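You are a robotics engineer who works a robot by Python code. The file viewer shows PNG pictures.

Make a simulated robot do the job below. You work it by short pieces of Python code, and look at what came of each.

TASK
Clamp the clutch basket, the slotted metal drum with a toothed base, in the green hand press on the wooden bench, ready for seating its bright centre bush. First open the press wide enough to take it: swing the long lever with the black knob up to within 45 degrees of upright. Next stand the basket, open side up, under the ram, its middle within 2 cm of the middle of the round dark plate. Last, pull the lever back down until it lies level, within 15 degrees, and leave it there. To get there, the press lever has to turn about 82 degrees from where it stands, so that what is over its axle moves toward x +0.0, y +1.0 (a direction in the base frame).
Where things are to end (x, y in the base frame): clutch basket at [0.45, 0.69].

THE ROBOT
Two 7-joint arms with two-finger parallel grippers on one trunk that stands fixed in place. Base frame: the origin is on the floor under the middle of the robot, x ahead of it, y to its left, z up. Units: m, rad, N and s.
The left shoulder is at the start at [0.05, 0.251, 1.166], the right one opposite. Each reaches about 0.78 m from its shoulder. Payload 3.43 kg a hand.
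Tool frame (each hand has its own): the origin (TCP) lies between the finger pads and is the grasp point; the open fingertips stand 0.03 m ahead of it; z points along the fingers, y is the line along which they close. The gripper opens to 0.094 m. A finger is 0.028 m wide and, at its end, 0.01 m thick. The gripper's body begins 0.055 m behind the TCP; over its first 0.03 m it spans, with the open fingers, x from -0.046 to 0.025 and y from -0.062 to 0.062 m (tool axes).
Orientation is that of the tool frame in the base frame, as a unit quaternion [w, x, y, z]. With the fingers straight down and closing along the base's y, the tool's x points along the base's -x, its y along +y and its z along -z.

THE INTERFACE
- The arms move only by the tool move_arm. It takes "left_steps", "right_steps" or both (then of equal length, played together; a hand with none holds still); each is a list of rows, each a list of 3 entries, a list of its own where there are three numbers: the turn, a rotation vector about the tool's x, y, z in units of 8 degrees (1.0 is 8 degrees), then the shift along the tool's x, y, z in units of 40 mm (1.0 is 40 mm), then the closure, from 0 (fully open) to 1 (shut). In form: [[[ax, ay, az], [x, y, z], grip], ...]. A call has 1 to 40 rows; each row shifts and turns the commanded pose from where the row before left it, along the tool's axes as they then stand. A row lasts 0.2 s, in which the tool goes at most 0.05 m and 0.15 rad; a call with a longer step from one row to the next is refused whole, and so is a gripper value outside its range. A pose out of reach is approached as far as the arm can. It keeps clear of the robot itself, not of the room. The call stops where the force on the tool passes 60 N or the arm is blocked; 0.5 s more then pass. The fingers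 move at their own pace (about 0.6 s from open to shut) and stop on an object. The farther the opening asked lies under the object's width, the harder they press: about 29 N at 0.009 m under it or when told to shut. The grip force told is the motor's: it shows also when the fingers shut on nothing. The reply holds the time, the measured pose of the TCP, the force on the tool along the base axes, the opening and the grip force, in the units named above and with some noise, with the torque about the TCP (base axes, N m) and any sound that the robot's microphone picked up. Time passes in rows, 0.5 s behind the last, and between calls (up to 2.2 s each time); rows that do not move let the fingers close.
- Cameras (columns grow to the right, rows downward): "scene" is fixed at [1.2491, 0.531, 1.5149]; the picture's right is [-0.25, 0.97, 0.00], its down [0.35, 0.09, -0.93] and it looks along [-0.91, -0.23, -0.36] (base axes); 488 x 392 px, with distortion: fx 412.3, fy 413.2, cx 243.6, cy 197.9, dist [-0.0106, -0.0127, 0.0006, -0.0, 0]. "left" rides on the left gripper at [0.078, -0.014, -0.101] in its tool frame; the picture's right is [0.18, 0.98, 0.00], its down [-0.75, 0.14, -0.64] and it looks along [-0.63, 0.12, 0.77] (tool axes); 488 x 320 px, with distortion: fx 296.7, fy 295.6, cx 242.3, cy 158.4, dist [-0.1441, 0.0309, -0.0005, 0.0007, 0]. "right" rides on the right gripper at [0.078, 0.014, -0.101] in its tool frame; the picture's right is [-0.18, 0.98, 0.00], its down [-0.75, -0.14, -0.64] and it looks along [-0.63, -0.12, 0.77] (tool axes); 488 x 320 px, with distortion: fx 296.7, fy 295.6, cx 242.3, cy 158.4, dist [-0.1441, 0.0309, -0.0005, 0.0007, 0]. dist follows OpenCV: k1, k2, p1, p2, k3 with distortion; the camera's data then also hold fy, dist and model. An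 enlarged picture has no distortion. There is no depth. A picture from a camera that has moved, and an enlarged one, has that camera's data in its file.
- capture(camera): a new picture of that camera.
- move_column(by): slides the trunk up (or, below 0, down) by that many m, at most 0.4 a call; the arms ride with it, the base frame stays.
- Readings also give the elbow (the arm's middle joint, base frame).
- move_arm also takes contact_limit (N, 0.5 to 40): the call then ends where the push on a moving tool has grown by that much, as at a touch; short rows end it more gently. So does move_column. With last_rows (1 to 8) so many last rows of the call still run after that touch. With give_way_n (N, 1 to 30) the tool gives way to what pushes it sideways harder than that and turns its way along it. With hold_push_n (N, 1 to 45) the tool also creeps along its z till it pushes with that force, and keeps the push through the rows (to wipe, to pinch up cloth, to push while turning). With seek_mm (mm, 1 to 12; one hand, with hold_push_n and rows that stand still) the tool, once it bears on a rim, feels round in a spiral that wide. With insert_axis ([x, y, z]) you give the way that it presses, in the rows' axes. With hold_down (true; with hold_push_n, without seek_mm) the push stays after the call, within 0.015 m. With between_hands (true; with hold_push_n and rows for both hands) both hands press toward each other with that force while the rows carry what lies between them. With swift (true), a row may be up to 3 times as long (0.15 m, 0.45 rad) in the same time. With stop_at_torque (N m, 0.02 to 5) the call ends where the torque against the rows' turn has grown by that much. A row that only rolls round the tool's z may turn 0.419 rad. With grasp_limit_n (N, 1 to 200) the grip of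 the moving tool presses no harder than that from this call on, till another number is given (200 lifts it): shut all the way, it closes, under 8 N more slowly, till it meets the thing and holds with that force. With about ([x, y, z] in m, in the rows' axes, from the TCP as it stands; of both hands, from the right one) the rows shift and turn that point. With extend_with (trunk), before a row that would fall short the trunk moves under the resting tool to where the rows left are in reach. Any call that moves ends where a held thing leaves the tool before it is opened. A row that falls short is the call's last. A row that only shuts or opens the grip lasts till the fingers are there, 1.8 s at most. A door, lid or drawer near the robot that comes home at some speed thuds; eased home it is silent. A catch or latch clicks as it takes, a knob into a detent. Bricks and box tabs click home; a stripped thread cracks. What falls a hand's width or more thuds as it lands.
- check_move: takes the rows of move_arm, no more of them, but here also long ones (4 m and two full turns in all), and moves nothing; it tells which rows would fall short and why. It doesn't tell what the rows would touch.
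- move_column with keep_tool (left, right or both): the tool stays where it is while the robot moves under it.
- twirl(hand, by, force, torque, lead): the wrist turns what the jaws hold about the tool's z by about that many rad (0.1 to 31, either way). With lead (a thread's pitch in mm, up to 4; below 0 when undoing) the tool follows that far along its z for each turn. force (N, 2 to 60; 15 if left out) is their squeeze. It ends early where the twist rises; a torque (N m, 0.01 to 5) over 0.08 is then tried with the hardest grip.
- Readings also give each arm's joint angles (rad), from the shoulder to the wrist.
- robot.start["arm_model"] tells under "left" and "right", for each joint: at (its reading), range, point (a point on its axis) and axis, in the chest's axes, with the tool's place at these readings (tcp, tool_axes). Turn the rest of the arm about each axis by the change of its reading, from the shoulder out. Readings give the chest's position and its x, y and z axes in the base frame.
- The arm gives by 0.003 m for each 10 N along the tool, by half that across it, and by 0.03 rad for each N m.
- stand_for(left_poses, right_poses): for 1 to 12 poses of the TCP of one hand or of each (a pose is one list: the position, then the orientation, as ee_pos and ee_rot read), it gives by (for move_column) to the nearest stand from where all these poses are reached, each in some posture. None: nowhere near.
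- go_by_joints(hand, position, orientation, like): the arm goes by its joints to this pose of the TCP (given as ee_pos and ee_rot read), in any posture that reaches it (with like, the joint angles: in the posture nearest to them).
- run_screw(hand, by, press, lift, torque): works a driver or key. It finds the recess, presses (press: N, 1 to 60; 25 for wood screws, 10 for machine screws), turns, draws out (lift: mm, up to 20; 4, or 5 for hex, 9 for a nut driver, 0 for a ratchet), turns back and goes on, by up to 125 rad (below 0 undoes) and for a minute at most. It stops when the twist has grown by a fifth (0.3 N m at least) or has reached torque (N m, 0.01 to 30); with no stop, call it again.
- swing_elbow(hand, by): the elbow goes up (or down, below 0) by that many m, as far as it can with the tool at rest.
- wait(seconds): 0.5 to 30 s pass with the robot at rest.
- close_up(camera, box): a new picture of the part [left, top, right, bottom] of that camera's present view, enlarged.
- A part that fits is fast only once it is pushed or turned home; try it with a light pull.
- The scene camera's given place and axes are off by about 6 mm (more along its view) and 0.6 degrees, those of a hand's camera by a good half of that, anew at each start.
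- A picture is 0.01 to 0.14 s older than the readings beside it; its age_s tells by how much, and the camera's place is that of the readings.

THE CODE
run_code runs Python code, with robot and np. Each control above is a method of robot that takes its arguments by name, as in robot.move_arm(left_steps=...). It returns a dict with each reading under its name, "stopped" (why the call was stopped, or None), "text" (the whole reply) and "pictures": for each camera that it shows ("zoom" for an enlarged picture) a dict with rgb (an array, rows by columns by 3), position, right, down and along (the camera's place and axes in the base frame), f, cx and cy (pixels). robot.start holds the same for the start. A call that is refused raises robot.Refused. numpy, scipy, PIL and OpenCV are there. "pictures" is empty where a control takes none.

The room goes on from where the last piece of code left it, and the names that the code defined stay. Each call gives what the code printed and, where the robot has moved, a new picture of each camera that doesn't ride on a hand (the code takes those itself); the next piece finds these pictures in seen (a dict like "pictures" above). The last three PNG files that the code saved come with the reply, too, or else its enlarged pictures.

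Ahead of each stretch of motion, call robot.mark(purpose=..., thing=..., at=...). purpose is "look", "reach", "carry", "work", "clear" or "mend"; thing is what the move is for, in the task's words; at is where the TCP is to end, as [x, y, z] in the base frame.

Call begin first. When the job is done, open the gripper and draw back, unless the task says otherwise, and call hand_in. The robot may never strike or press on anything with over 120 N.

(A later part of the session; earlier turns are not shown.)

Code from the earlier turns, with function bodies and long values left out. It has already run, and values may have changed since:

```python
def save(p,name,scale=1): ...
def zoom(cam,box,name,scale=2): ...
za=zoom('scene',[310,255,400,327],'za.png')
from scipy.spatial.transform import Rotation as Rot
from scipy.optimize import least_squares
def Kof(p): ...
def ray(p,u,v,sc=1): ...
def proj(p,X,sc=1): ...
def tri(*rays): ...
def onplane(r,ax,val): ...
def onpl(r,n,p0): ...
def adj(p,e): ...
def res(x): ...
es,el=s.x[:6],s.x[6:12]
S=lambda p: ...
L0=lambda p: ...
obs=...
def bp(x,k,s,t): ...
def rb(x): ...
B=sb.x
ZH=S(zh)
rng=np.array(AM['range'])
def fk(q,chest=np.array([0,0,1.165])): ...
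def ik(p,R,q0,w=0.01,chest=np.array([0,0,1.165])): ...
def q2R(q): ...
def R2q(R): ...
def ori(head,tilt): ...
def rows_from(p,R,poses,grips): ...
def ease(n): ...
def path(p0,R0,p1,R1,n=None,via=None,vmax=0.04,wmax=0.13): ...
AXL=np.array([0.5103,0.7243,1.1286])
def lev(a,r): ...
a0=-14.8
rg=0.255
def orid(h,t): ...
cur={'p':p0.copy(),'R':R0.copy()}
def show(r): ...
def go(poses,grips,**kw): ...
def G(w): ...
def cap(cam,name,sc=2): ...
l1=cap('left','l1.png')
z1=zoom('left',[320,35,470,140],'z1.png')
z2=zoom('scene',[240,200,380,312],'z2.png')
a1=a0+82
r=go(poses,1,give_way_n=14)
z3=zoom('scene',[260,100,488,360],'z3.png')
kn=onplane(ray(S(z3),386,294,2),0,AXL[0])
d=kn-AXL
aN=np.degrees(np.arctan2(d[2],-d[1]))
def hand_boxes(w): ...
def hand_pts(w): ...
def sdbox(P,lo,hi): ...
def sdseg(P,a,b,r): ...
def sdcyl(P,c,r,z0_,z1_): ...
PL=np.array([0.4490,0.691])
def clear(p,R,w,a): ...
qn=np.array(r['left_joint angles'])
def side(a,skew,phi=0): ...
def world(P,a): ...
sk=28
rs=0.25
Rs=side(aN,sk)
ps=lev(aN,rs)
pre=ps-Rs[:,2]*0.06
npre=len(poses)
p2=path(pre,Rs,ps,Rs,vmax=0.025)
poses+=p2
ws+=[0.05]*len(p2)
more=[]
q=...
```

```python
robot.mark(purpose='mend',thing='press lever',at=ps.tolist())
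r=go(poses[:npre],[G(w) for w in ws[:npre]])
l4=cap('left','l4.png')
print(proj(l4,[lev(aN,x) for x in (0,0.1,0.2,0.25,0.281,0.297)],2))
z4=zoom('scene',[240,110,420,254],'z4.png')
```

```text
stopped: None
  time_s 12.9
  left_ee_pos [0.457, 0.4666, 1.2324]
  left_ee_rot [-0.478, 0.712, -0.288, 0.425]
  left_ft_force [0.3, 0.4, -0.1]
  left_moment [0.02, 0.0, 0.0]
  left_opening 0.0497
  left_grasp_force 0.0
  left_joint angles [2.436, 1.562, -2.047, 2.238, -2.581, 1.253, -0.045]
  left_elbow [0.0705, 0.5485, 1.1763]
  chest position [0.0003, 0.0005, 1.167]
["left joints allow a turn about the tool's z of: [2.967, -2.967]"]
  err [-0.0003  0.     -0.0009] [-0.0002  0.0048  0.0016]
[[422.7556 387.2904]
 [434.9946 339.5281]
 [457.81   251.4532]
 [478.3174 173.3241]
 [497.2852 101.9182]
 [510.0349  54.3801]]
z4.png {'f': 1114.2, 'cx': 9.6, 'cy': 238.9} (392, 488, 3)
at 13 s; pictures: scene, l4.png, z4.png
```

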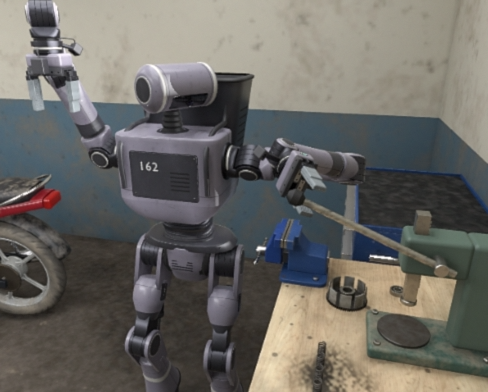

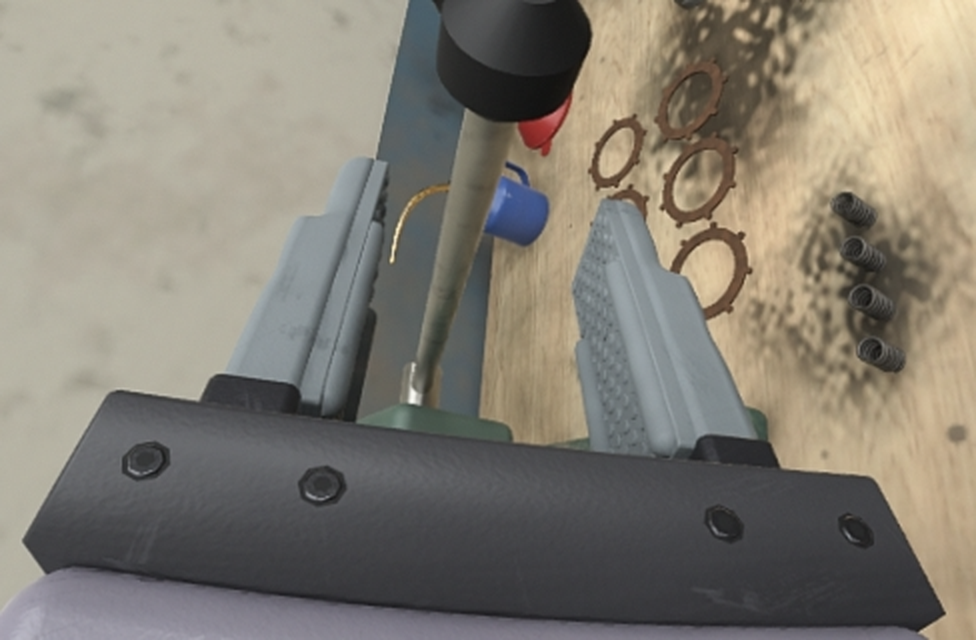

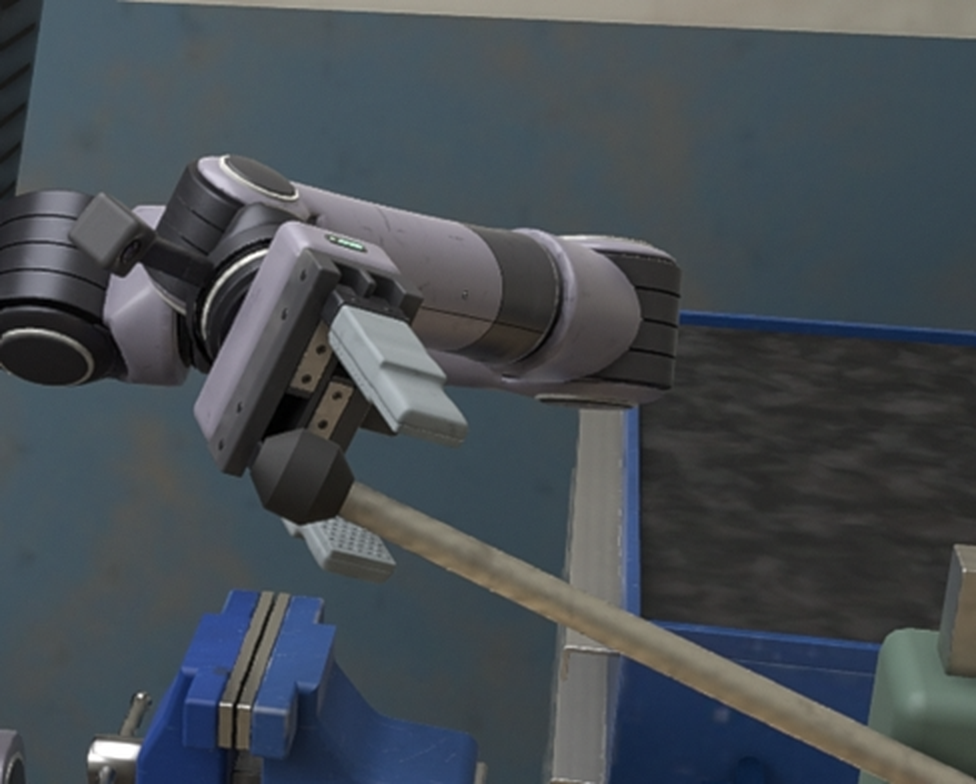

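```python
r=go(p2+[(ps,Rs)],[G(0.05)]*len(p2)+[1])
if not r['stopped'] and 0.01<r['left_opening']<0.025:
    poses=[(lev(aN+(a1-aN)*s,rs),side(aN+(a1-aN)*s,sk)) for s in ease(12)]
    robot.mark(purpose='work',thing='press lever',at=poses[-1][0].tolist())
    r=go(poses,1)
z5=zoom('scene',[260,100,488,360],'z5.png')
l5=cap('left','l5.png')
print(proj(S(z5),[lev(a1,0.297),AXL],2))
```

```text
stopped: None
  time_s 14.9
  left_ee_pos [0.5104, 0.4952, 1.2222]
  left_ee_rot [-0.479, 0.712, -0.29, 0.424]
  left_ft_force [-0.4, 0.0, -0.8]
  left_moment [0.0, 0.01, -0.04]
  left_opening 0.0181
  left_grasp_force 28.5
  left_joint angles [2.337, 1.452, -2.073, 2.018, -2.632, 1.084, 0.009]
  left_elbow [0.0982, 0.5451, 1.1936]
  chest position [0.0003, 0.0005, 1.167]
["left joints allow a turn about the tool's z of: [2.967, -2.967]"]
  err [ 0.0001  0.0025 -0.0005] [0.0035 0.0075 0.0005]
stopped: None
  time_s 17.8
  left_ee_pos [0.5099, 0.6242, 1.3562]
  left_ee_rot [-0.174, 0.842, -0.105, 0.5]
  left_ft_force [3.3, -5.5, -6.0]
  left_moment [0.04, 0.01, -0.08]
  left_opening 0.0181
  left_grasp_force 29.2
  left_joint angles [2.513, 1.216, -1.861, 1.072, -1.604, 1.129, -0.45]
  left_elbow [0.1265, 0.5262, 1.2604]
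  chest position [0.0009, -0.0006, 1.1654]
["left joints allow a turn about the tool's z of: [2.443, -3.316]"]
  err [-0.0004 -0.0032 -0.0029] [0.0113 0.0101 0.0013]
z5.png {'f': 617.7, 'cx': 114.4, 'cy': 147.4} (392, 488, 3)
[[685.7623  49.9554]
 [821.5315 503.8789]]
at 18 s; pictures: scene, z5.png, l5.png
```

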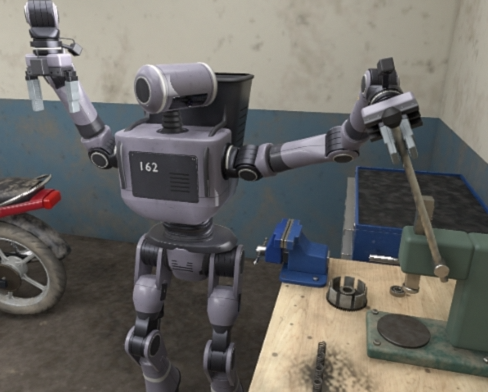

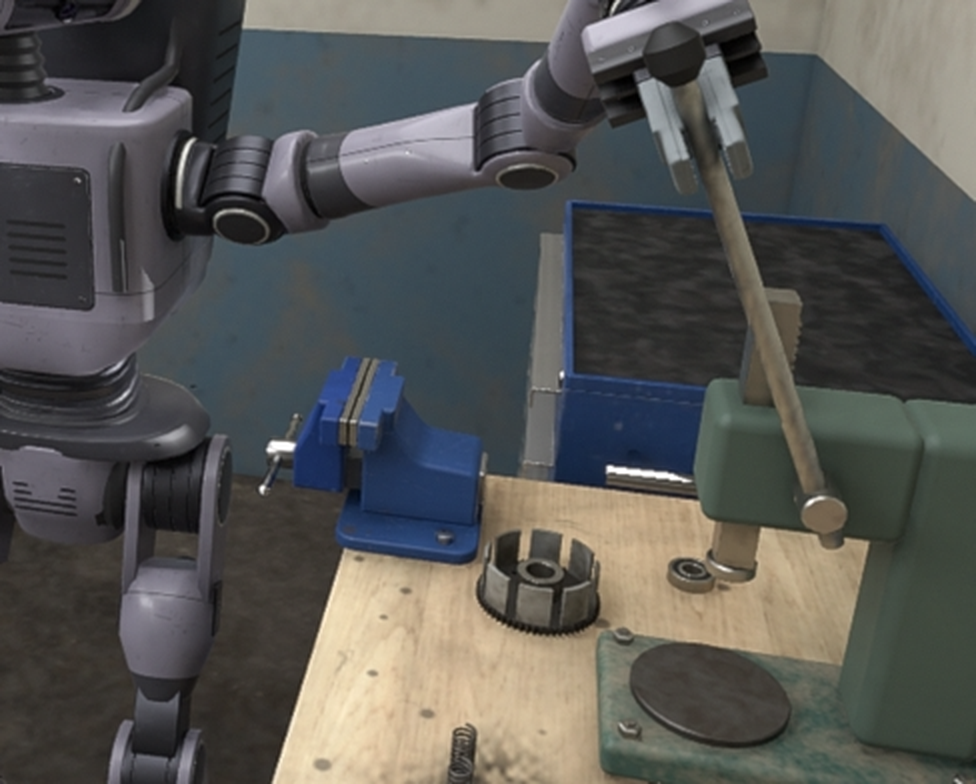

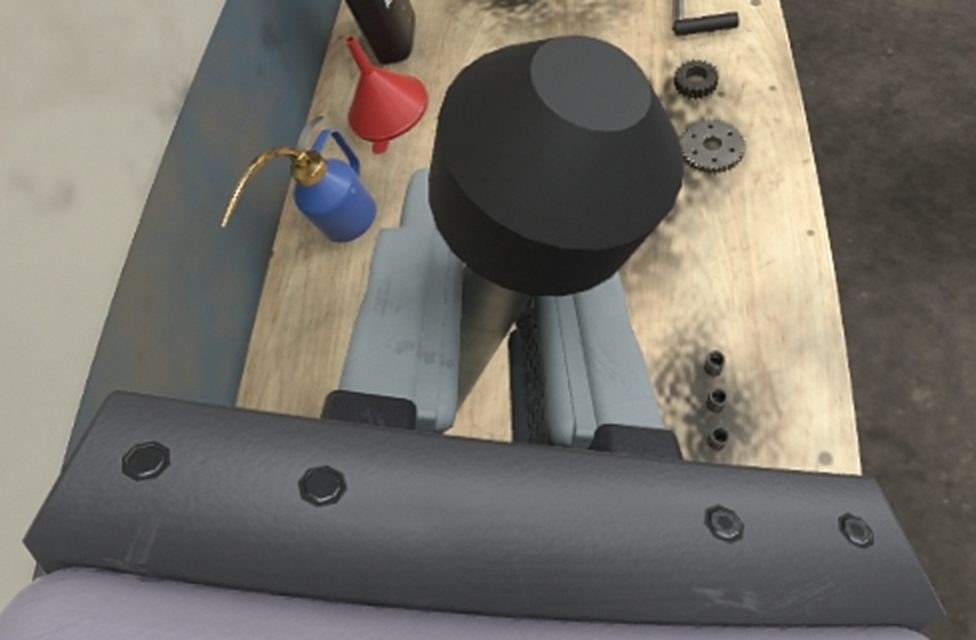

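```python
kn=onplane(ray(S(z5),675,54,2),0,AXL[0]); d=kn-AXL
aU=np.degrees(np.arctan2(d[2],-d[1])); print(kn,np.linalg.norm(d),aU,'foot',onplane(ray(S(z5),735,583,2),0,0.466))
qU=np.array(r['left_joint angles'])
obs1=[(-1,-1,'t',472,259),(-1,1,'t',327,306),(-1,-1,'b',431,156),(-1,1,'b',293,207),
      (0,-1,'t',283,338),(0,1,'t',208,428),(0,-1,'b',251,240),(0,1,'b',183,333),
      (-2,1,'t',528,252),(-2,-1,'t',647,287),(-2,1,'b',484,151),
      (3,-1,'t',397,580),(3,1,'t',521,545),(4,-1,'t',565,522),(4,1,'t',657,441),(2,-1,'t',253,560),(2,1,'t',354,582)]
def rb2(x):
    rr=[]; Z1=adj(z1,x[7:13]); Zs=adj(za,es+x[13:19])
    for p,k,s,t,u,v in obs: rr+=list((proj(Zs,bp(x[:7],k,s,t),2)[0]-[u,v])/2)
    for k,s,t,u,v in obs1: rr+=list((proj(Z1,bp(x[:7],k,s,t),2)[0]-[u,v])/2)
    rr+=list(x[7:10]/0.002)+list(x[10:13]/0.004)+list(x[13:16]/0.002)+list(x[16:19]/0.001)
    return rr
sb=least_squares(rb2,np.r_[B,np.zeros(12)]); print(sb.x,sb.cost,np.degrees(sb.x[3:5]))
B2=sb.x[:7]
print('bush from hand cam',onplane(ray(z1,419,396,2),2,0.9303))
print('vise base',[onplane(ray(z1,*uv,2),2,0.9) for uv in [(740,110),(800,5)]])
print('vise body corner',tri(ray(l1,945,135,2),ray(ZH,757,605,2)))
def fin_pts():
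    def bx(lo,hi):
        g=[np.linspace(a,b,max(2,int((b-a)/0.001)+1)) for a,b in zip(lo,hi)]; return np.stack(np.meshgrid(*g),-1).reshape(-1,3)
    return np.concatenate([bx([-.013,0,.008],[.013,.010,.03]),bx([-.014,-.002,-.04],[.014,.013,.008])])
FP=fin_pts()
for tilt in (40,45,50,55):
  for hl in (0.013,0.016):
    t=np.radians(tilt); best=None
    for t0 in np.arange(0.004,0.026,0.001):
        T=t0+(FP[:,2]-0.03)*np.sin(t)+FP[:,0]*np.cos(t); H=hl+0.013*np.sin(t)-(FP[:,2]-0.03)*np.cos(t)+FP[:,0]*np.sin(t)
        m=H<0.0415; hi=(np.sqrt(np.maximum(0.0448**2-T[m]**2,0))+FP[m,1]).min()
        m=(H<0.031)&(abs(T)<0.019); lo=(np.sqrt(0.019**2-T[m]**2)+FP[m,1]).max()
        if best is None or hi-lo>best[0]: best=(hi-lo,t0,lo,hi)
    print(tilt,hl,np.round(best,4))
```

```text
[0.5103 0.6037 1.3999] 0.29684503257079964 66.03746895992455 foot [0.466  0.6922 1.0369]
[ 0.3142  0.5688  0.0478 -0.0809  0.2842  0.9424  0.9094 -0.      0.001
 -0.0005 -0.0016 -0.0041  0.0006  0.     -0.001   0.0005 -0.0006 -0.
  0.0002] 12.736674908353136 [-4.6366 16.2846]
bush from hand cam [0.3118 0.5692 0.9303]
vise base [array([0.2709, 0.5081, 0.9   ]), array([0.2764, 0.4861, 0.9   ])]
vise body corner (array([0.221 , 0.5118, 0.9109]), [0.0003, 0.0003])
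40 0.013 [0.0079 0.014  0.0295 0.0375]
40 0.016 [0.0093 0.013  0.029  0.0383]
45 0.013 [0.0057 0.016  0.0308 0.0365]
45 0.016 [0.0085 0.015  0.029  0.0375]
50 0.013 [0.0037 0.019  0.0318 0.0355]
50 0.016 [0.0062 0.017  0.0304 0.0367]
55 0.013 [0.0011 0.022  0.032  0.0331]
55 0.016 [0.0037 0.02   0.0315 0.0352]
at 18 s; pictures: none, as the robot has not moved
```

```python
BC=np.array([0.3135,0.5690,0.9005])
def bgrasp(C,h,tilt,sidev,down,rad=0.0425,t0=0.015,hl=0.015):
    R=orid(h,tilt) if down else ori(h,tilt)
    hh=np.radians(h); d=np.array([np.cos(hh),np.sin(hh),0]); l=np.array([-d[1],d[0],0])*sidev
    tip=C+l*rad+d*t0+[0,0,hl+0.013*np.sin(np.radians(tilt))]
    return tip-0.03*R[:,2],R
PC=np.array([PL[0],PL[1],0.938])
for tilt in (40,45):
  for down,sv,hp,hs in [(0,1,(-4.6,17.9,40.4),(30,45,60,75,90)),(1,-1,(85.4,),(45,70,85))]:
    q=qU.copy() if not down else np.array([2.17,1.39,-2.5,2,-2.36,1.63,-.95])
    for h in hp:
        p,R=bgrasp(BC,h,tilt,sv,down); q,e=ik(p,R,q); print('pick',tilt,down,h,q.round(2),round(e,3),fk(q)[2][3].round(2),clear(p,R,0.022,aU))
    for h in hs:
        p,R=bgrasp(PC+[0,0,0.01],h,tilt,sv,down); q,e=ik(p,R,q); print('  place',h,q.round(2),round(e,3),fk(q)[2][3].round(2),clear(p,R,0.022,aU))
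```

```text
pick 40 0 -4.6 [ 2.21  2.19 -2.05  1.77 -1.59  1.07 -0.5 ] 0.0 [-0.07  0.5   1.06] [(0.015, 'f+', 'bench'), (0.015, 'f-', 'bench')]
pick 40 0 17.9 [ 2.25  2.31 -2.06  1.99 -2.    1.08  0.07] 0.0 [-0.09  0.48  1.04] [(0.015, 'f+', 'bench'), (0.015, 'f-', 'bench')]
pick 40 0 40.4 [ 2.34  2.36 -2.16  2.16 -2.4   1.28  0.6 ] 0.0 [-0.09  0.47  1.02] [(0.004, 'box', 'vbody'), (0.013, 'body2', 'vbody')]
  place 30 [ 2.34  1.65 -2.35  1.28 -1.77  0.86  0.24] 0.0 [0.05 0.55 1.15] [(-0.027, 'cam', 'head'), (0.0, 'cam', 'col')]
  place 45 [ 2.34  1.65 -2.35  1.41 -2.05  0.97  0.7 ] 0.0 [0.05 0.55 1.15] [(-0.016, 'cam', 'head'), (0.0, 'body2', 'head')]
  place 60 [ 2.31  1.59 -2.38  1.46 -2.18  1.12  1.09] 0.0 [0.07 0.55 1.16] [(-0.006, 'cam', 'head'), (0.0, 'body2', 'head')]
  place 75 [ 2.26  1.48 -2.41  1.46 -2.19  1.26  1.42] 0.0 [0.09 0.55 1.18] [(0.002, 'cam', 'head'), (0.003, 'body', 'ram')]
  place 90 [ 2.17  1.34 -2.41  1.39 -2.11  1.39  1.69] 0.0 [0.13 0.54 1.2 ] [(0.006, 'body', 'foot'), (0.006, 'body', 'ram')]
pick 40 1 85.4 [ 2.2   1.48 -2.48  1.97 -2.27  1.59 -1.09] 0.0 [0.09 0.55 1.17] [(0.015, 'f+', 'bench'), (0.015, 'f-', 'bench')]
  place 45 [ 2.22  1.41 -2.42  1.43 -2.03  0.93 -2.14] 0.0 [0.11 0.54 1.19] [(0.0, 'body2', 'head'), (0.0, 'wrist', 'head')]
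  place 70 [ 2.07  1.17 -2.41  1.23 -1.98  1.09 -1.71] 0.0 [0.17 0.52 1.21] [(-0.002, 'box', 'head'), (0.002, 'body', 'ram')]
  place 85 [ 1.96  1.03 -2.38  1.02 -1.87  1.2  -1.57] 0.0 [0.21 0.5  1.21] [(-0.005, 'box', 'head'), (0.005, 'body', 'ram')]
pick 45 0 -4.6 [ 2.24  2.25 -2.06  1.77 -1.56  1.01 -0.57] 0.0 [-0.08  0.49  1.05] [(0.015, 'f+', 'bench'), (0.015, 'f-', 'bench')]
pick 45 0 17.9 [ 2.3   2.39 -2.08  2.02 -2.04  1.03  0.02] 0.0 [-0.1   0.47  1.02] [(0.012, 'body2', 'vbody'), (0.015, 'f+', 'bench')]
pick 45 0 40.4 [ 2.44  2.48 -2.19  2.2  -2.5   1.25  0.52] 0.0 [-0.09  0.45  0.99] [(-0.002, 'box', 'vbody'), (0.003, 'body2', 'vbody')]
  place 30 [ 2.72  1.8  -2.57  1.35 -1.98  0.89  0.23] 0.0 [0.04 0.54 1.11] [(-0.015, 'cam', 'head'), (0.006, 'f-', 'col')]
  place 45 [ 2.66  1.77 -2.57  1.48 -2.24  1.    0.72] 0.0 [0.04 0.54 1.11] [(-0.006, 'cam', 'head'), (0.008, 'body', 'ram')]
  place 60 [ 2.51  1.65 -2.57  1.54 -2.34  1.11  1.16] 0.0 [0.06 0.55 1.15] [(0.001, 'cam', 'head'), (0.008, 'body', 'ram')]
  place 75 [ 2.37  1.48 -2.57  1.52 -2.3   1.25  1.52] 0.0 [0.09 0.55 1.18] [(0.006, 'cam', 'head'), (0.009, 'body', 'foot')]
  place 90 [ 2.24  1.31 -2.55  1.44 -2.16  1.38  1.79] 0.0 [0.13 0.54 1.21] [(0.008, 'cam', 'head'), (0.009, 'body', 'foot')]
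pick 45 1 85.4 [ 2.17  1.44 -2.51  1.99 -2.34  1.62 -1.01] 0.0 [0.1  0.54 1.18] [(0.015, 'f+', 'bench'), (0.015, 'f-', 'bench')]
  place 45 [ 2.25  1.45 -2.46  1.51 -2.19  0.9  -2.03] 0.0 [0.1  0.55 1.18] [(0.007, 'box', 'head'), (0.008, 'body', 'ram')]
  place 70 [ 2.08  1.19 -2.44  1.3  -2.12  1.1  -1.59] 0.0 [0.17 0.52 1.21] [(0.006, 'box', 'head'), (0.009, 'body', 'foot')]
  place 85 [ 1.96  1.04 -2.4   1.08 -1.99  1.21 -1.46] 0.0 [0.21 0.5  1.21] [(0.002, 'box', 'head'), (0.009, 'body', 'foot')]
at 18 s; pictures: none, as the robot has not moved
```

```python
def window(tilt,hl):
    t=np.radians(tilt); best=None
    for t0 in np.arange(0.004,0.03,0.001):
        T=t0+(FP[:,2]-0.03)*np.sin(t)+FP[:,0]*np.cos(t); H=hl+0.013*np.sin(t)-(FP[:,2]-0.03)*np.cos(t)+FP[:,0]*np.sin(t)
        m=H<0.0415; hi=(np.sqrt(np.maximum(0.0448**2-T[m]**2,0))+FP[m,1]).min()
        m=(H<0.031)&(abs(T)<0.019); lo=(np.sqrt(0.019**2-T[m]**2)+FP[m,1]).max()
        if best is None or hi-lo>best[0]: best=(hi-lo,t0,lo,hi)
    return np.array(best)
def armclear(q,a):
    P=fk(q)[2]; pts=np.array([P[3]+(P[5]-P[3])*s for s in np.linspace(0,1,30)])
    return sorted((round(float(d.min()-0.043),3),n) for n,d in world(pts,a).items())[0]
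for tilt,hl in ((52,0.017),(55,0.018),(58,0.019)):
  W=window(tilt,hl); print(tilt,hl,W)
  for down,sv,hp,hs in [(0,1,(-4.6,),(45,60,75)),(1,-1,(85.4,),(60,70,85))]:
    q=qU.copy() if not down else np.array([2.17,1.39,-2.5,2,-2.36,1.63,-.95])
    for h in hp:
        p,R=bgrasp(BC,h,tilt,sv,down,t0=W[1],hl=hl); q,e=ik(p,R,q); print('pick',tilt,down,h,q.round(2),round(e,3),fk(q)[2][3].round(2),clear(p,R,0.022,aU),armclear(q,aU))
    for h in hs:
        p,R=bgrasp(PC+[0,0,0.01],h,tilt,sv,down,t0=W[1],hl=hl); q,e=ik(p,R,q); print('  place',h,q.round(2),round(e,3),fk(q)[2][3].round(2),clear(p,R,0.022,aU))
```

```text
52 0.017 [0.006  0.018  0.0305 0.0365]
pick 52 0 -4.6 [ 2.3   2.32 -2.08  1.77 -1.5   0.95 -0.68] 0.0 [-0.09  0.48  1.03] [(0.017, 'f+', 'bench'), (0.017, 'f-', 'bench')] (0.069, 'vbody')
  place 45 [ 2.71  1.88 -2.57  1.55 -2.43  0.95  0.75] 0.0 [0.03 0.54 1.08] [(0.006, 'cam', 'head'), (0.01, 'f-', 'col')]
  place 60 [ 2.49  1.69 -2.57  1.6  -2.52  1.09  1.27] 0.0 [0.05 0.55 1.14] [(0.009, 'cam', 'head'), (0.013, 'g+', 'foot')]
  place 75 [ 2.33  1.49 -2.57  1.58 -2.46  1.26  1.63] 0.0 [0.09 0.55 1.18] [(0.01, 'cam', 'head'), (0.013, 'g+', 'foot')]
pick 52 1 85.4 [ 2.12  1.38 -2.55  2.   -2.42  1.66 -0.91] 0.0 [0.12 0.54 1.19] [(0.017, 'f+', 'bench'), (0.017, 'f-', 'bench')] (0.032, 'jaw')
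  place 60 [ 2.17  1.3  -2.51  1.48 -2.36  1.01 -1.56] 0.0 [0.13 0.53 1.2 ] [(0.013, 'g+', 'foot'), (0.014, 'body', 'foot')]
  place 70 [ 2.09  1.18 -2.49  1.37 -2.28  1.1  -1.44] 0.0 [0.17 0.52 1.21] [(0.013, 'g+', 'foot'), (0.014, 'body', 'foot')]
  place 85 [ 1.95  1.02 -2.44  1.14 -2.12  1.22 -1.34] 0.0 [0.21 0.5  1.21] [(0.012, 'box', 'head'), (0.013, 'g+', 'foot')]
55 0.018 [0.0053 0.019  0.0309 0.0362]
pick 55 0 -4.6 [ 2.33  2.36 -2.09  1.76 -1.48  0.93 -0.73] 0.0 [-0.09  0.47  1.02] [(0.018, 'f+', 'bench'), (0.018, 'f-', 'bench')] (0.065, 'vbody')
  place 45 [ 2.73  1.93 -2.57  1.57 -2.51  0.93  0.76] 0.0 [0.03 0.53 1.07] [(0.009, 'f-', 'col'), (0.011, 'cam', 'head')]
  place 60 [ 2.47  1.7  -2.57  1.62 -2.6   1.08  1.32] 0.0 [0.05 0.55 1.13] [(0.013, 'cam', 'head'), (0.014, 'g+', 'foot')]
  place 75 [ 2.31  1.49 -2.57  1.6  -2.52  1.27  1.68] 0.0 [0.09 0.55 1.18] [(0.012, 'cam', 'head'), (0.014, 'g+', 'foot')]
pick 55 1 85.4 [ 2.1   1.35 -2.56  2.01 -2.45  1.69 -0.87] 0.0 [0.12 0.54 1.19] [(0.012, 'cam', 'bench'), (0.018, 'f+', 'bench')] (0.027, 'jaw')
  place 60 [ 2.17  1.3  -2.54  1.5  -2.44  1.02 -1.49] 0.0 [0.13 0.53 1.2 ] [(0.014, 'g+', 'foot'), (0.017, 'body', 'foot')]
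  place 70 [ 2.08  1.18 -2.51  1.39 -2.35  1.11 -1.37] 0.0 [0.17 0.52 1.21] [(0.014, 'g+', 'foot'), (0.017, 'body', 'foot')]
  place 85 [ 1.94  1.02 -2.46  1.16 -2.17  1.24 -1.29] 0.0 [0.21 0.5  1.21] [(0.014, 'g+', 'foot'), (0.015, 'box', 'head')]
58 0.019 [0.0042 0.02   0.0312 0.0354]
pick 58 0 -4.6 [ 2.36  2.39 -2.1   1.76 -1.45  0.92 -0.78] 0.0 [-0.09  0.47  1.01] [(0.019, 'f+', 'bench'), (0.019, 'f-', 'bench')] (0.062, 'vbody')
  place 45 [ 2.74  1.97 -2.57  1.59 -2.59  0.9   0.78] 0.001 [0.02 0.53 1.06] [(0.009, 'f-', 'col'), (0.015, 'g+', 'foot')]
  place 60 [ 2.44  1.71 -2.57  1.64 -2.68  1.06  1.38] 0.0 [0.04 0.55 1.13] [(0.015, 'g+', 'foot'), (0.016, 'cam', 'head')]
  place 75 [ 2.28  1.49 -2.57  1.62 -2.59  1.28  1.73] 0.0 [0.09 0.55 1.18] [(0.014, 'cam', 'head'), (0.015, 'g+', 'foot')]
pick 58 1 85.4 [ 2.07  1.32 -2.57  2.01 -2.48  1.71 -0.83] 0.0 [0.13 0.54 1.19] [(0.005, 'cam', 'bench'), (0.019, 'f+', 'bench')] (0.023, 'jaw')
  place 60 [ 2.17  1.3  -2.56  1.52 -2.52  1.02 -1.42] 0.0 [0.13 0.53 1.2 ] [(0.015, 'g+', 'foot'), (0.02, 'body', 'foot')]
  place 70 [ 2.07  1.17 -2.53  1.41 -2.41  1.13 -1.31] 0.0 [0.17 0.52 1.21] [(0.015, 'g+', 'foot'), (0.02, 'body', 'foot')]
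  place 85 [ 1.93  1.01 -2.47  1.17 -2.22  1.25 -1.24] 0.0 [0.21 0.5  1.21] [(0.014, 'cam', 'springs'), (0.015, 'g+', 'foot')]
at 18 s; pictures: none, as the robot has not moved
```

```python
a_=ray(l1,846,488,2); b_=ray(l1,970,440,2); n_=np.cross(a_[1],b_[1]); n_/=np.linalg.norm(n_)
cab=[onpl(ray(S(z2),*uv,2),n_,a_[0]) for uv in [(806,170),(970,185)]]; print(cab)
print('far corner',onplane(ray(S(z5),568,201,2),2,cab[0][2]),'drawer',onplane(ray(S(z2),725,207,2),0,cab[0][0]-0.03))
_w=world
def world(P,a,_w=_w):
    d=_w(P,a); d['cab']=sdbox(P,[-.7,cab[0][1]-0.045,0],[cab[0][0]+0.005,1.1,cab[0][2]+0.005]); return d
TILT=54; HL=0.018; W=window(TILT,HL); print(W)
pb,Rb=bgrasp(BC,-4.6,TILT,1,0,rad=0.0435,t0=W[1],hl=HL)
pU,RU=cur['p'].copy(),cur['R'].copy()
back=pU-RU[:,2]*0.06
pre=pb+np.array([-0.012,0.001,0.045])
poses=path(pU,RU,back,RU,vmax=0.03)+path(back,RU,pre,Rb,via=[back-RU[:,2]*0.08,pre+[-0.02,0,0.12]],vmax=0.045)+[(pb,Rb)]
q=qU.copy()
for p,R in poses:
    q,e=ik(p,R,q); print(p,q.round(2),round(e,3),fk(q)[2][3].round(3),clear(p,R,0.04,aU),armclear(q,aU))
print(robot.check_move(left_steps=rows_from(cur['p'],cur['R'],poses,0))['text'])
```

```text
[array([0.3447, 0.5714, 1.1264]), array([0.2683, 0.6312, 1.094 ])]
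far corner [-0.1412  0.5752  1.1264] drawer [0.3147 0.5473 1.0964]
[0.0057 0.018  0.0305 0.0362]
[0.4946 0.6242 1.3668] [ 2.55  1.23 -1.85  1.09 -1.61  1.17 -0.45] 0.0 [0.119 0.526 1.259] [(0.005, 'g+', 'rod'), (0.007, 'f+', 'rod')] (0.085, 'cab')
[0.473  0.6197 1.3773] [ 2.61  1.27 -1.83  1.15 -1.64  1.24 -0.43] 0.0 [0.109 0.529 1.255] [(0.008, 'f+', 'rod'), (0.012, 'g+', 'knob')] (0.081, 'cab')
[0.4573 0.6165 1.385 ] [ 2.65  1.28 -1.82  1.19 -1.66  1.29 -0.42] 0.0 [0.103 0.531 1.253] [(0.014, 'f+', 'knob'), (0.017, 'f+', 'rod')] (0.079, 'cab')
[0.4494 0.615  1.3875] [ 2.67  1.29 -1.82  1.19 -1.66  1.32 -0.41] 0.0 [0.1   0.532 1.253] [(0.018, 'f+', 'knob'), (0.024, 'f+', 'rod')] (0.078, 'cab')
[0.4388 0.6134 1.3868] [ 2.69  1.31 -1.81  1.22 -1.66  1.36 -0.4 ] 0.0 [0.096 0.534 1.249] [(0.027, 'f+', 'knob'), (0.031, 'f-', 'knob')] (0.074, 'cab')
[0.4259 0.6118 1.3809] [ 2.71  1.35 -1.8   1.26 -1.66  1.4  -0.38] 0.0 [0.089 0.537 1.24 ] [(0.042, 'f+', 'knob'), (0.042, 'f-', 'knob')] (0.066, 'cab')
[0.411  0.6106 1.3682] [ 2.74  1.41 -1.79  1.33 -1.66  1.44 -0.35] 0.0 [0.081 0.542 1.225] [(0.058, 'f-', 'knob'), (0.059, 'f-', 'rod')] (0.051, 'cab')
[0.3947 0.6097 1.3478] [ 2.75  1.49 -1.78  1.42 -1.67  1.48 -0.33] 0.0 [0.07  0.546 1.203] [(0.075, 'f-', 'rod'), (0.081, 'f-', 'knob')] (0.029, 'cab')
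[0.3775 0.6093 1.32  ] [ 2.76  1.6  -1.77  1.52 -1.68  1.51 -0.31] 0.0 [0.058 0.549 1.175] [(0.08, 'f-', 'ram'), (0.091, 'f-', 'rod')] (0.001, 'cab')
[0.3604 0.6093 1.2856] [ 2.76  1.71 -1.76  1.63 -1.68  1.54 -0.3 ] 0.0 [0.045 0.548 1.142] [(0.071, 'f-', 'ram'), (0.09, 'g-', 'ram')] (-0.032, 'cab')
[0.344  0.6097 1.2463] [ 2.76  1.84 -1.75  1.72 -1.68  1.55 -0.31] 0.0 [0.03  0.543 1.107] [(0.071, 'f-', 'ram'), (0.081, 'f-', 'head')] (-0.06, 'cab')
[0.3294 0.6104 1.2042] [ 2.74  1.98 -1.75  1.8  -1.69  1.55 -0.34] 0.0 [0.015 0.532 1.072] [(0.04, 'f+', 'cab'), (0.049, 'f-', 'cab')] (-0.061, 'cab')
[0.317  0.6112 1.1616] [ 2.73  2.1  -1.77  1.85 -1.69  1.54 -0.39] 0.0 [-0.     0.518  1.041] [(-0.002, 'f+', 'cab'), (0.005, 'f-', 'cab')] (-0.062, 'cab')
[0.3075 0.612  1.1207] [ 2.71  2.21 -1.79  1.88 -1.7   1.51 -0.45] 0.0 [-0.014  0.501  1.015] [(-0.035, 'f+', 'cab'), (-0.033, 'g+', 'cab')] (-0.065, 'cab')
[0.301  0.6127 1.0836] [ 2.7   2.3  -1.82  1.89 -1.7   1.49 -0.51] 0.0 [-0.024  0.485  0.996] [(-0.061, 'g+', 'cab'), (-0.058, 'g-', 'cab')] (-0.071, 'cab')
[0.2974 0.6133 1.0516] [ 2.7   2.37 -1.86  1.88 -1.71  1.46 -0.56] 0.0 [-0.031  0.472  0.982] [(-0.085, 'box', 'cab'), (-0.078, 'g-', 'cab')] (-0.079, 'cab')
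[0.2963 0.6136 1.0255] [ 2.69  2.42 -1.89  1.86 -1.72  1.43 -0.6 ] 0.0 [-0.035  0.462  0.972] [(-0.109, 'box', 'cab'), (-0.096, 'body', 'cab')] (-0.089, 'cab')
[0.297  0.6138 1.0057] [ 2.7   2.45 -1.92  1.84 -1.72  1.41 -0.63] 0.0 [-0.037  0.456  0.966] [(-0.113, 'body', 'cab'), (-0.113, 'box', 'cab')] (-0.094, 'cab')
[0.2987 0.6139 0.9917] [ 2.7   2.46 -1.95  1.82 -1.73  1.39 -0.65] 0.0 [-0.037  0.452  0.963] [(-0.12, 'body2', 'cab'), (-0.119, 'body', 'cab')] (-0.101, 'cab')
[0.3107 0.6129 0.9467] [ 2.73  2.52 -2.05  1.76 -1.77  1.31 -0.74] 0.0 [-0.034  0.439  0.949] [(-0.14, 'body2', 'cab'), (-0.137, 'wrist', 'cab')] (-0.124, 'cab')
every row is in reach
at 18 s; pictures: scene
```

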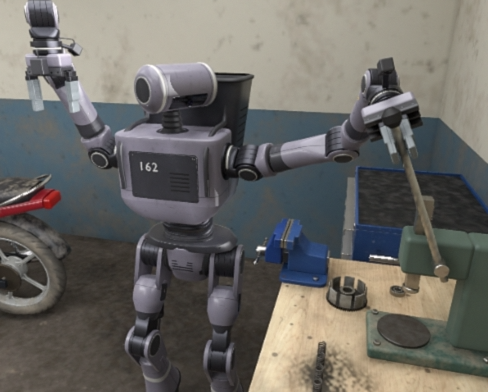

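```python
a_=ray(l1,900,520,2); b_=ray(l1,972,523,2); n_=np.cross(a_[1],[0,1,0]); n_/=np.linalg.norm(n_); print(n_@b_[1])
cab=[onpl(ray(S(z2),*uv,2),n_,a_[0]) for uv in [(806,170),(970,185)]]; print(cab)
print('far corner',onplane(ray(S(z5),568,201,2),2,cab[0][2]),'drawer',onplane(ray(S(z2),725,207,2),0,cab[0][0]-0.03))
def ik_el(p,R,q0,ez):
    def f(q):
        a,b,P=fk(q); return np.r_[(a-p)*10,Rot.from_matrix(b@R.T).as_rotvec()*2,0.5*(P[3][2]-ez),0.001*(q-q0)]
    s=least_squares(f,np.clip(q0,rng[:,0]+1e-3,rng[:,1]-1e-3),bounds=(rng[:,0],rng[:,1]))
    return s.x,np.linalg.norm(s.fun[:6])
for ez in (1.0,1.05,1.1,1.15,1.2,1.25,1.3):
    q,e=ik_el(pb,Rb,q,ez); print(ez,q.round(2),round(e,3),fk(q)[2][3].round(3),armclear(q,aU))
print('F2')
pb2,Rb2=bgrasp(BC,85.4,52,-1,1,rad=0.0435,t0=0.018,hl=HL)
pre2=pb2+[-0.001,-0.012,0.045]
poses=path(pU,RU,back,RU,vmax=0.03)+path(back,RU,pre2,Rb2,via=[back-RU[:,2]*0.06,pre2+[0,-0.02,0.12]],vmax=0.045,wmax=0.145)+[(pb2,Rb2)]
q=qU.copy()
for p,R in poses:
    q,e=ik(p,R,q); print(p,q.round(2),round(e,3),fk(q)[2][3].round(3),clear(p,R,0.04,aU),armclear(q,aU))
print(robot.check_move(left_steps=rows_from(cur['p'],cur['R'],poses,0))['text'])
```

```text
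-0.03961414296909608
[array([0.5808, 0.5608, 1.2288]), array([0.5756, 0.5997, 1.227 ])]
far corner [0.2219 0.5636 1.2288] drawer [0.5508 0.5431 1.2031]
1.0 [ 2.44  2.4  -2.09  1.76 -1.57  1.05 -0.71] 0.0 [-0.076  0.465  1.   ] (-0.152, 'cab')
1.05 [ 2.19  2.3  -2.08  1.76 -1.39  0.84 -0.73] 0.0 [-0.095  0.485  1.05 ] (-0.152, 'cab')
1.1 [ 1.93  2.21 -2.04  1.76 -1.18  0.65 -0.81] 0.0 [-0.1    0.501  1.1  ] (-0.152, 'cab')
1.15 [ 1.62  2.13 -1.95  1.76 -0.87  0.49 -1.  ] 0.0 [-0.092  0.513  1.15 ] (-0.152, 'cab')
1.2 [ 1.26  2.07 -1.79  1.76 -0.35  0.37 -1.4 ] 0.0 [-0.072  0.521  1.2  ] (-0.152, 'cab')
1.25 [ 0.78  2.05 -1.57  1.76  0.43  0.38 -2.03] 0.0 [-0.034  0.525  1.25 ] (-0.152, 'cab')
1.3 [ 0.1   2.1  -1.25  1.76  1.14  0.63 -2.52] 0.0 [0.042 0.517 1.3  ] (-0.152, 'cab')
F2
[0.4946 0.6242 1.3668] [ 2.55  1.23 -1.85  1.09 -1.61  1.17 -0.45] 0.0 [0.119 0.526 1.259] [(0.005, 'g+', 'rod'), (0.007, 'f+', 'rod')] (-0.018, 'cab')
[0.473  0.6197 1.3773] [ 2.61  1.27 -1.83  1.15 -1.64  1.24 -0.43] 0.0 [0.109 0.529 1.255] [(0.008, 'f+', 'rod'), (0.012, 'g+', 'knob')] (-0.021, 'cab')
[0.4573 0.6165 1.385 ] [ 2.65  1.28 -1.82  1.19 -1.66  1.29 -0.42] 0.0 [0.103 0.531 1.253] [(0.014, 'f+', 'knob'), (0.017, 'f+', 'rod')] (-0.024, 'cab')
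[0.4525 0.6153 1.3865] [ 2.67  1.26 -1.82  1.16 -1.66  1.34 -0.47] 0.0 [0.104 0.529 1.259] [(0.018, 'f+', 'knob'), (0.021, 'f-', 'knob')] (-0.018, 'cab')
[0.4466 0.6134 1.386 ] [ 2.68  1.25 -1.83  1.15 -1.66  1.4  -0.54] 0.0 [0.105 0.527 1.264] [(0.023, 'f-', 'knob'), (0.026, 'f+', 'knob')] (-0.013, 'cab')
[0.4397 0.6105 1.3822] [ 2.69  1.24 -1.84  1.15 -1.66  1.46 -0.6 ] 0.0 [0.105 0.526 1.267] [(0.027, 'f-', 'knob'), (0.031, 'f-', 'rod')] (-0.009, 'cab')
[0.432  0.6066 1.3741] [ 2.71  1.24 -1.85  1.17 -1.68  1.52 -0.67] 0.0 [0.104 0.526 1.268] [(0.034, 'f-', 'knob'), (0.035, 'f-', 'rod')] (-0.009, 'cab')
[0.4238 0.6016 1.3611] [ 2.72  1.25 -1.87  1.21 -1.7   1.59 -0.73] 0.0 [0.102 0.527 1.265] [(0.04, 'f-', 'rod'), (0.043, 'f-', 'knob')] (-0.012, 'cab')
[0.4153 0.5957 1.3429] [ 2.72  1.28 -1.89  1.29 -1.72  1.65 -0.78] 0.0 [0.098 0.53  1.258] [(0.048, 'f-', 'rod'), (0.057, 'g-', 'knob')] (-0.019, 'cab')
[0.4067 0.5889 1.3196] [ 2.72  1.31 -1.91  1.39 -1.75  1.71 -0.83] 0.0 [0.094 0.534 1.248] [(0.041, 'f+', 'cab'), (0.054, 'g+', 'cab')] (-0.029, 'cab')
[0.3983 0.5817 1.2917] [ 2.72  1.36 -1.94  1.5  -1.79  1.76 -0.87] 0.0 [0.089 0.538 1.235] [(0.014, 'f+', 'cab'), (0.028, 'g+', 'cab')] (-0.042, 'cab')
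[0.3903 0.5743 1.2602] [ 2.7   1.41 -1.97  1.62 -1.84  1.8  -0.91] 0.0 [0.084 0.542 1.22 ] [(-0.016, 'f+', 'cab'), (-0.001, 'g+', 'cab')] (-0.056, 'cab')
[0.3829 0.5671 1.2261] [ 2.68  1.47 -2.    1.73 -1.89  1.84 -0.94] 0.0 [0.08  0.545 1.205] [(-0.05, 'f+', 'cab'), (-0.035, 'g+', 'cab')] (-0.071, 'cab')
[0.3762 0.5604 1.1908] [ 2.64  1.51 -2.05  1.84 -1.95  1.86 -0.98] 0.0 [0.075 0.547 1.192] [(-0.063, 'f+', 'cab'), (-0.058, 'f-', 'cab')] (-0.074, 'cab')
[0.3704 0.5547 1.1556] [ 2.59  1.55 -2.1   1.93 -2.02  1.87 -1.  ] 0.0 [0.071 0.548 1.181] [(-0.073, 'f-', 'cab'), (-0.064, 'g-', 'cab')] (-0.075, 'cab')
[0.3656 0.5502 1.1218] [ 2.53  1.57 -2.15  2.01 -2.09  1.87 -1.02] 0.0 [0.069 0.549 1.173] [(-0.068, 'f-', 'cab'), (-0.059, 'f+', 'cab')] (-0.076, 'cab')
[0.3619 0.547  1.0906] [ 2.47  1.57 -2.22  2.06 -2.16  1.86 -1.03] 0.0 [0.069 0.549 1.17 ] [(-0.064, 'f-', 'cab'), (-0.058, 'f+', 'cab')] (-0.076, 'cab')
[0.3591 0.5452 1.0627] [ 2.41  1.56 -2.28  2.09 -2.23  1.85 -1.04] 0.0 [0.073 0.549 1.171] [(-0.061, 'f-', 'cab'), (-0.058, 'f+', 'cab')] (-0.076, 'cab')
[0.3572 0.5446 1.0387] [ 2.35  1.53 -2.34  2.1  -2.29  1.83 -1.03] 0.0 [0.079 0.548 1.174] [(-0.06, 'f+', 'cab'), (-0.06, 'f-', 'cab')] (-0.075, 'cab')
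[0.3561 0.5451 1.0191] [ 2.29  1.49 -2.39  2.1  -2.33  1.82 -1.03] 0.0 [0.088 0.547 1.179] [(-0.062, 'f+', 'cab'), (-0.06, 'f-', 'cab')] (-0.074, 'cab')
[0.3555 0.5463 1.0036] [ 2.25  1.45 -2.43  2.08 -2.36  1.81 -1.02] 0.0 [0.097 0.545 1.183] [(-0.064, 'f+', 'cab'), (-0.061, 'f-', 'cab')] (-0.072, 'cab')
[0.3554 0.5479 0.9922] [ 2.21  1.42 -2.46  2.07 -2.38  1.8  -1.01] 0.0 [0.106 0.543 1.187] [(-0.067, 'f+', 'cab'), (-0.063, 'f-', 'cab')] (-0.071, 'cab')
[0.3564 0.5599 0.9472] [ 2.09  1.38 -2.51  2.   -2.43  1.67 -0.92] 0.0 [0.117 0.541 1.185] [(-0.079, 'f+', 'cab'), (-0.075, 'f-', 'cab')] (-0.068, 'cab')
every row is in reach
at 18 s; pictures: scene
```

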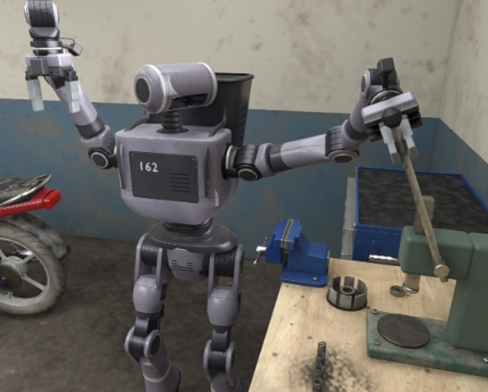

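```python
cab=[np.array([0.09,0.58,1.012])]
TILT=52; HL=0.018; T0=0.018; print(window(TILT,HL))
pb,Rb=bgrasp(BC,85.4,TILT,-1,1,rad=0.0435,t0=T0,hl=HL)
pre=pb+[-0.001,-0.012,0.040]
pa=[(pU,RU)]+path(pU,RU,back,RU,vmax=0.03)
pbp=path(back,RU,pre,Rb,via=[back-RU[:,2]*0.06,pre+[0,-0.02,0.12]],vmax=0.045,wmax=0.145)
q=qU.copy(); mn=[]
for p,R in pa+pbp:
    q,e=ik(p,R,q); mn.append((clear(p,R,0.045,aU)[0],armclear(q,aU)))
print(mn)
robot.mark(purpose='clear',thing='press lever',at=back.tolist())
r=go(pa,G(0.05))
if not r['stopped']:
    robot.mark(purpose='reach',thing='clutch basket',at=pb.tolist())
    n=len(pbp); ws=np.interp(np.arange(n),[0,3,n-4,n],[0.05,0.05,0.021,0.021])
    r=go(pbp,[G(w) for w in ws])
l6=cap('left','l6.png')
z6=zoom('scene',[260,100,488,360],'z6.png')
z7=zoom('left',[160,0,400,157],'z7.png')
```

```text
[0.0071 0.017  0.0298 0.0368]
[((0.008, 'g+', 'rod'), (0.112, 'knob')), ((0.008, 'g+', 'rod'), (0.129, 'knob')), ((0.01, 'f+', 'rod'), (0.153, 'knob')), ((0.015, 'f+', 'knob'), (0.171, 'knob')), ((0.02, 'f+', 'knob'), (0.175, 'knob')), ((0.024, 'f-', 'knob'), (0.179, 'knob')), ((0.027, 'f-', 'knob'), (0.182, 'knob')), ((0.034, 'f-', 'knob'), (0.183, 'knob')), ((0.039, 'f-', 'rod'), (0.183, 'knob')), ((0.047, 'f-', 'rod'), (0.18, 'knob')), ((0.059, 'f-', 'rod'), (0.177, 'knob')), ((0.075, 'f-', 'ram'), (0.173, 'knob')), ((0.07, 'f-', 'ram'), (0.159, 'cab')), ((0.076, 'f-', 'head'), (0.144, 'cab')), ((0.066, 'f-', 'head'), (0.13, 'cab')), ((0.071, 'f-', 'head'), (0.119, 'cab')), ((0.078, 'f-', 'head'), (0.112, 'cab')), ((0.083, 'f-', 'head'), (0.109, 'cab')), ((0.081, 'body2', 'jaw'), (0.11, 'cab')), ((0.064, 'body2', 'jaw'), (0.103, 'jaw')), ((0.051, 'body2', 'jaw'), (0.085, 'jaw')), ((0.043, 'body2', 'jaw'), (0.071, 'jaw')), ((0.04, 'body2', 'jaw'),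 (0.06, 'jaw'))]
stopped: None
  time_s 20.3
  left_ee_pos [0.4582, 0.6153, 1.3825]
  left_ee_rot [-0.172, 0.841, -0.103, 0.503]
  left_ft_force [0.2, -0.2, 0.4]
  left_moment [0.0, 0.02, 0.03]
  left_opening 0.05
  left_grasp_force 0.0
  left_joint angles [2.634, 1.295, -1.803, 1.204, -1.674, 1.29, -0.407]
  left_elbow [0.0998, 0.5308, 1.2513]
  chest position [0.0011, -0.0001, 1.1669]
["left joints allow a turn about the tool's z of: [2.618, -3.316]"]
  err [ 0.0009 -0.0012 -0.0025] [0.0057 0.0038 0.0014]
stopped: None
  time_s 24.6
  left_ee_pos [0.3514, 0.5484, 0.9871]
  left_ee_rot [0.322, -0.608, 0.66, 0.301]
  left_ft_force [0.2, -0.4, 0.1]
  left_moment [0.02, -0.01, -0.01]
  left_opening 0.0201
  left_grasp_force 0.0
  left_joint angles [1.99, 1.447, -2.244, 2.073, -2.424, 1.82, -1.031]
  left_elbow [0.1018, 0.5434, 1.1765]
  chest position [0.0009, -0.0001, 1.1669]
["left joints allow a turn about the tool's z of: [1.92, -4.014]"]
  err [-0.004   0.0005 -0.0001] [0.006  0.0053 0.0011]
z6.png {'f': 617.7, 'cx': 114.4, 'cy': 147.4} (392, 488, 3)
z7.png {'f': 555.0, 'cx': 164.8, 'cy': 323.6} (321, 488, 3)
at 25 s; pictures: scene, l6.png, z6.png, z7.png
```

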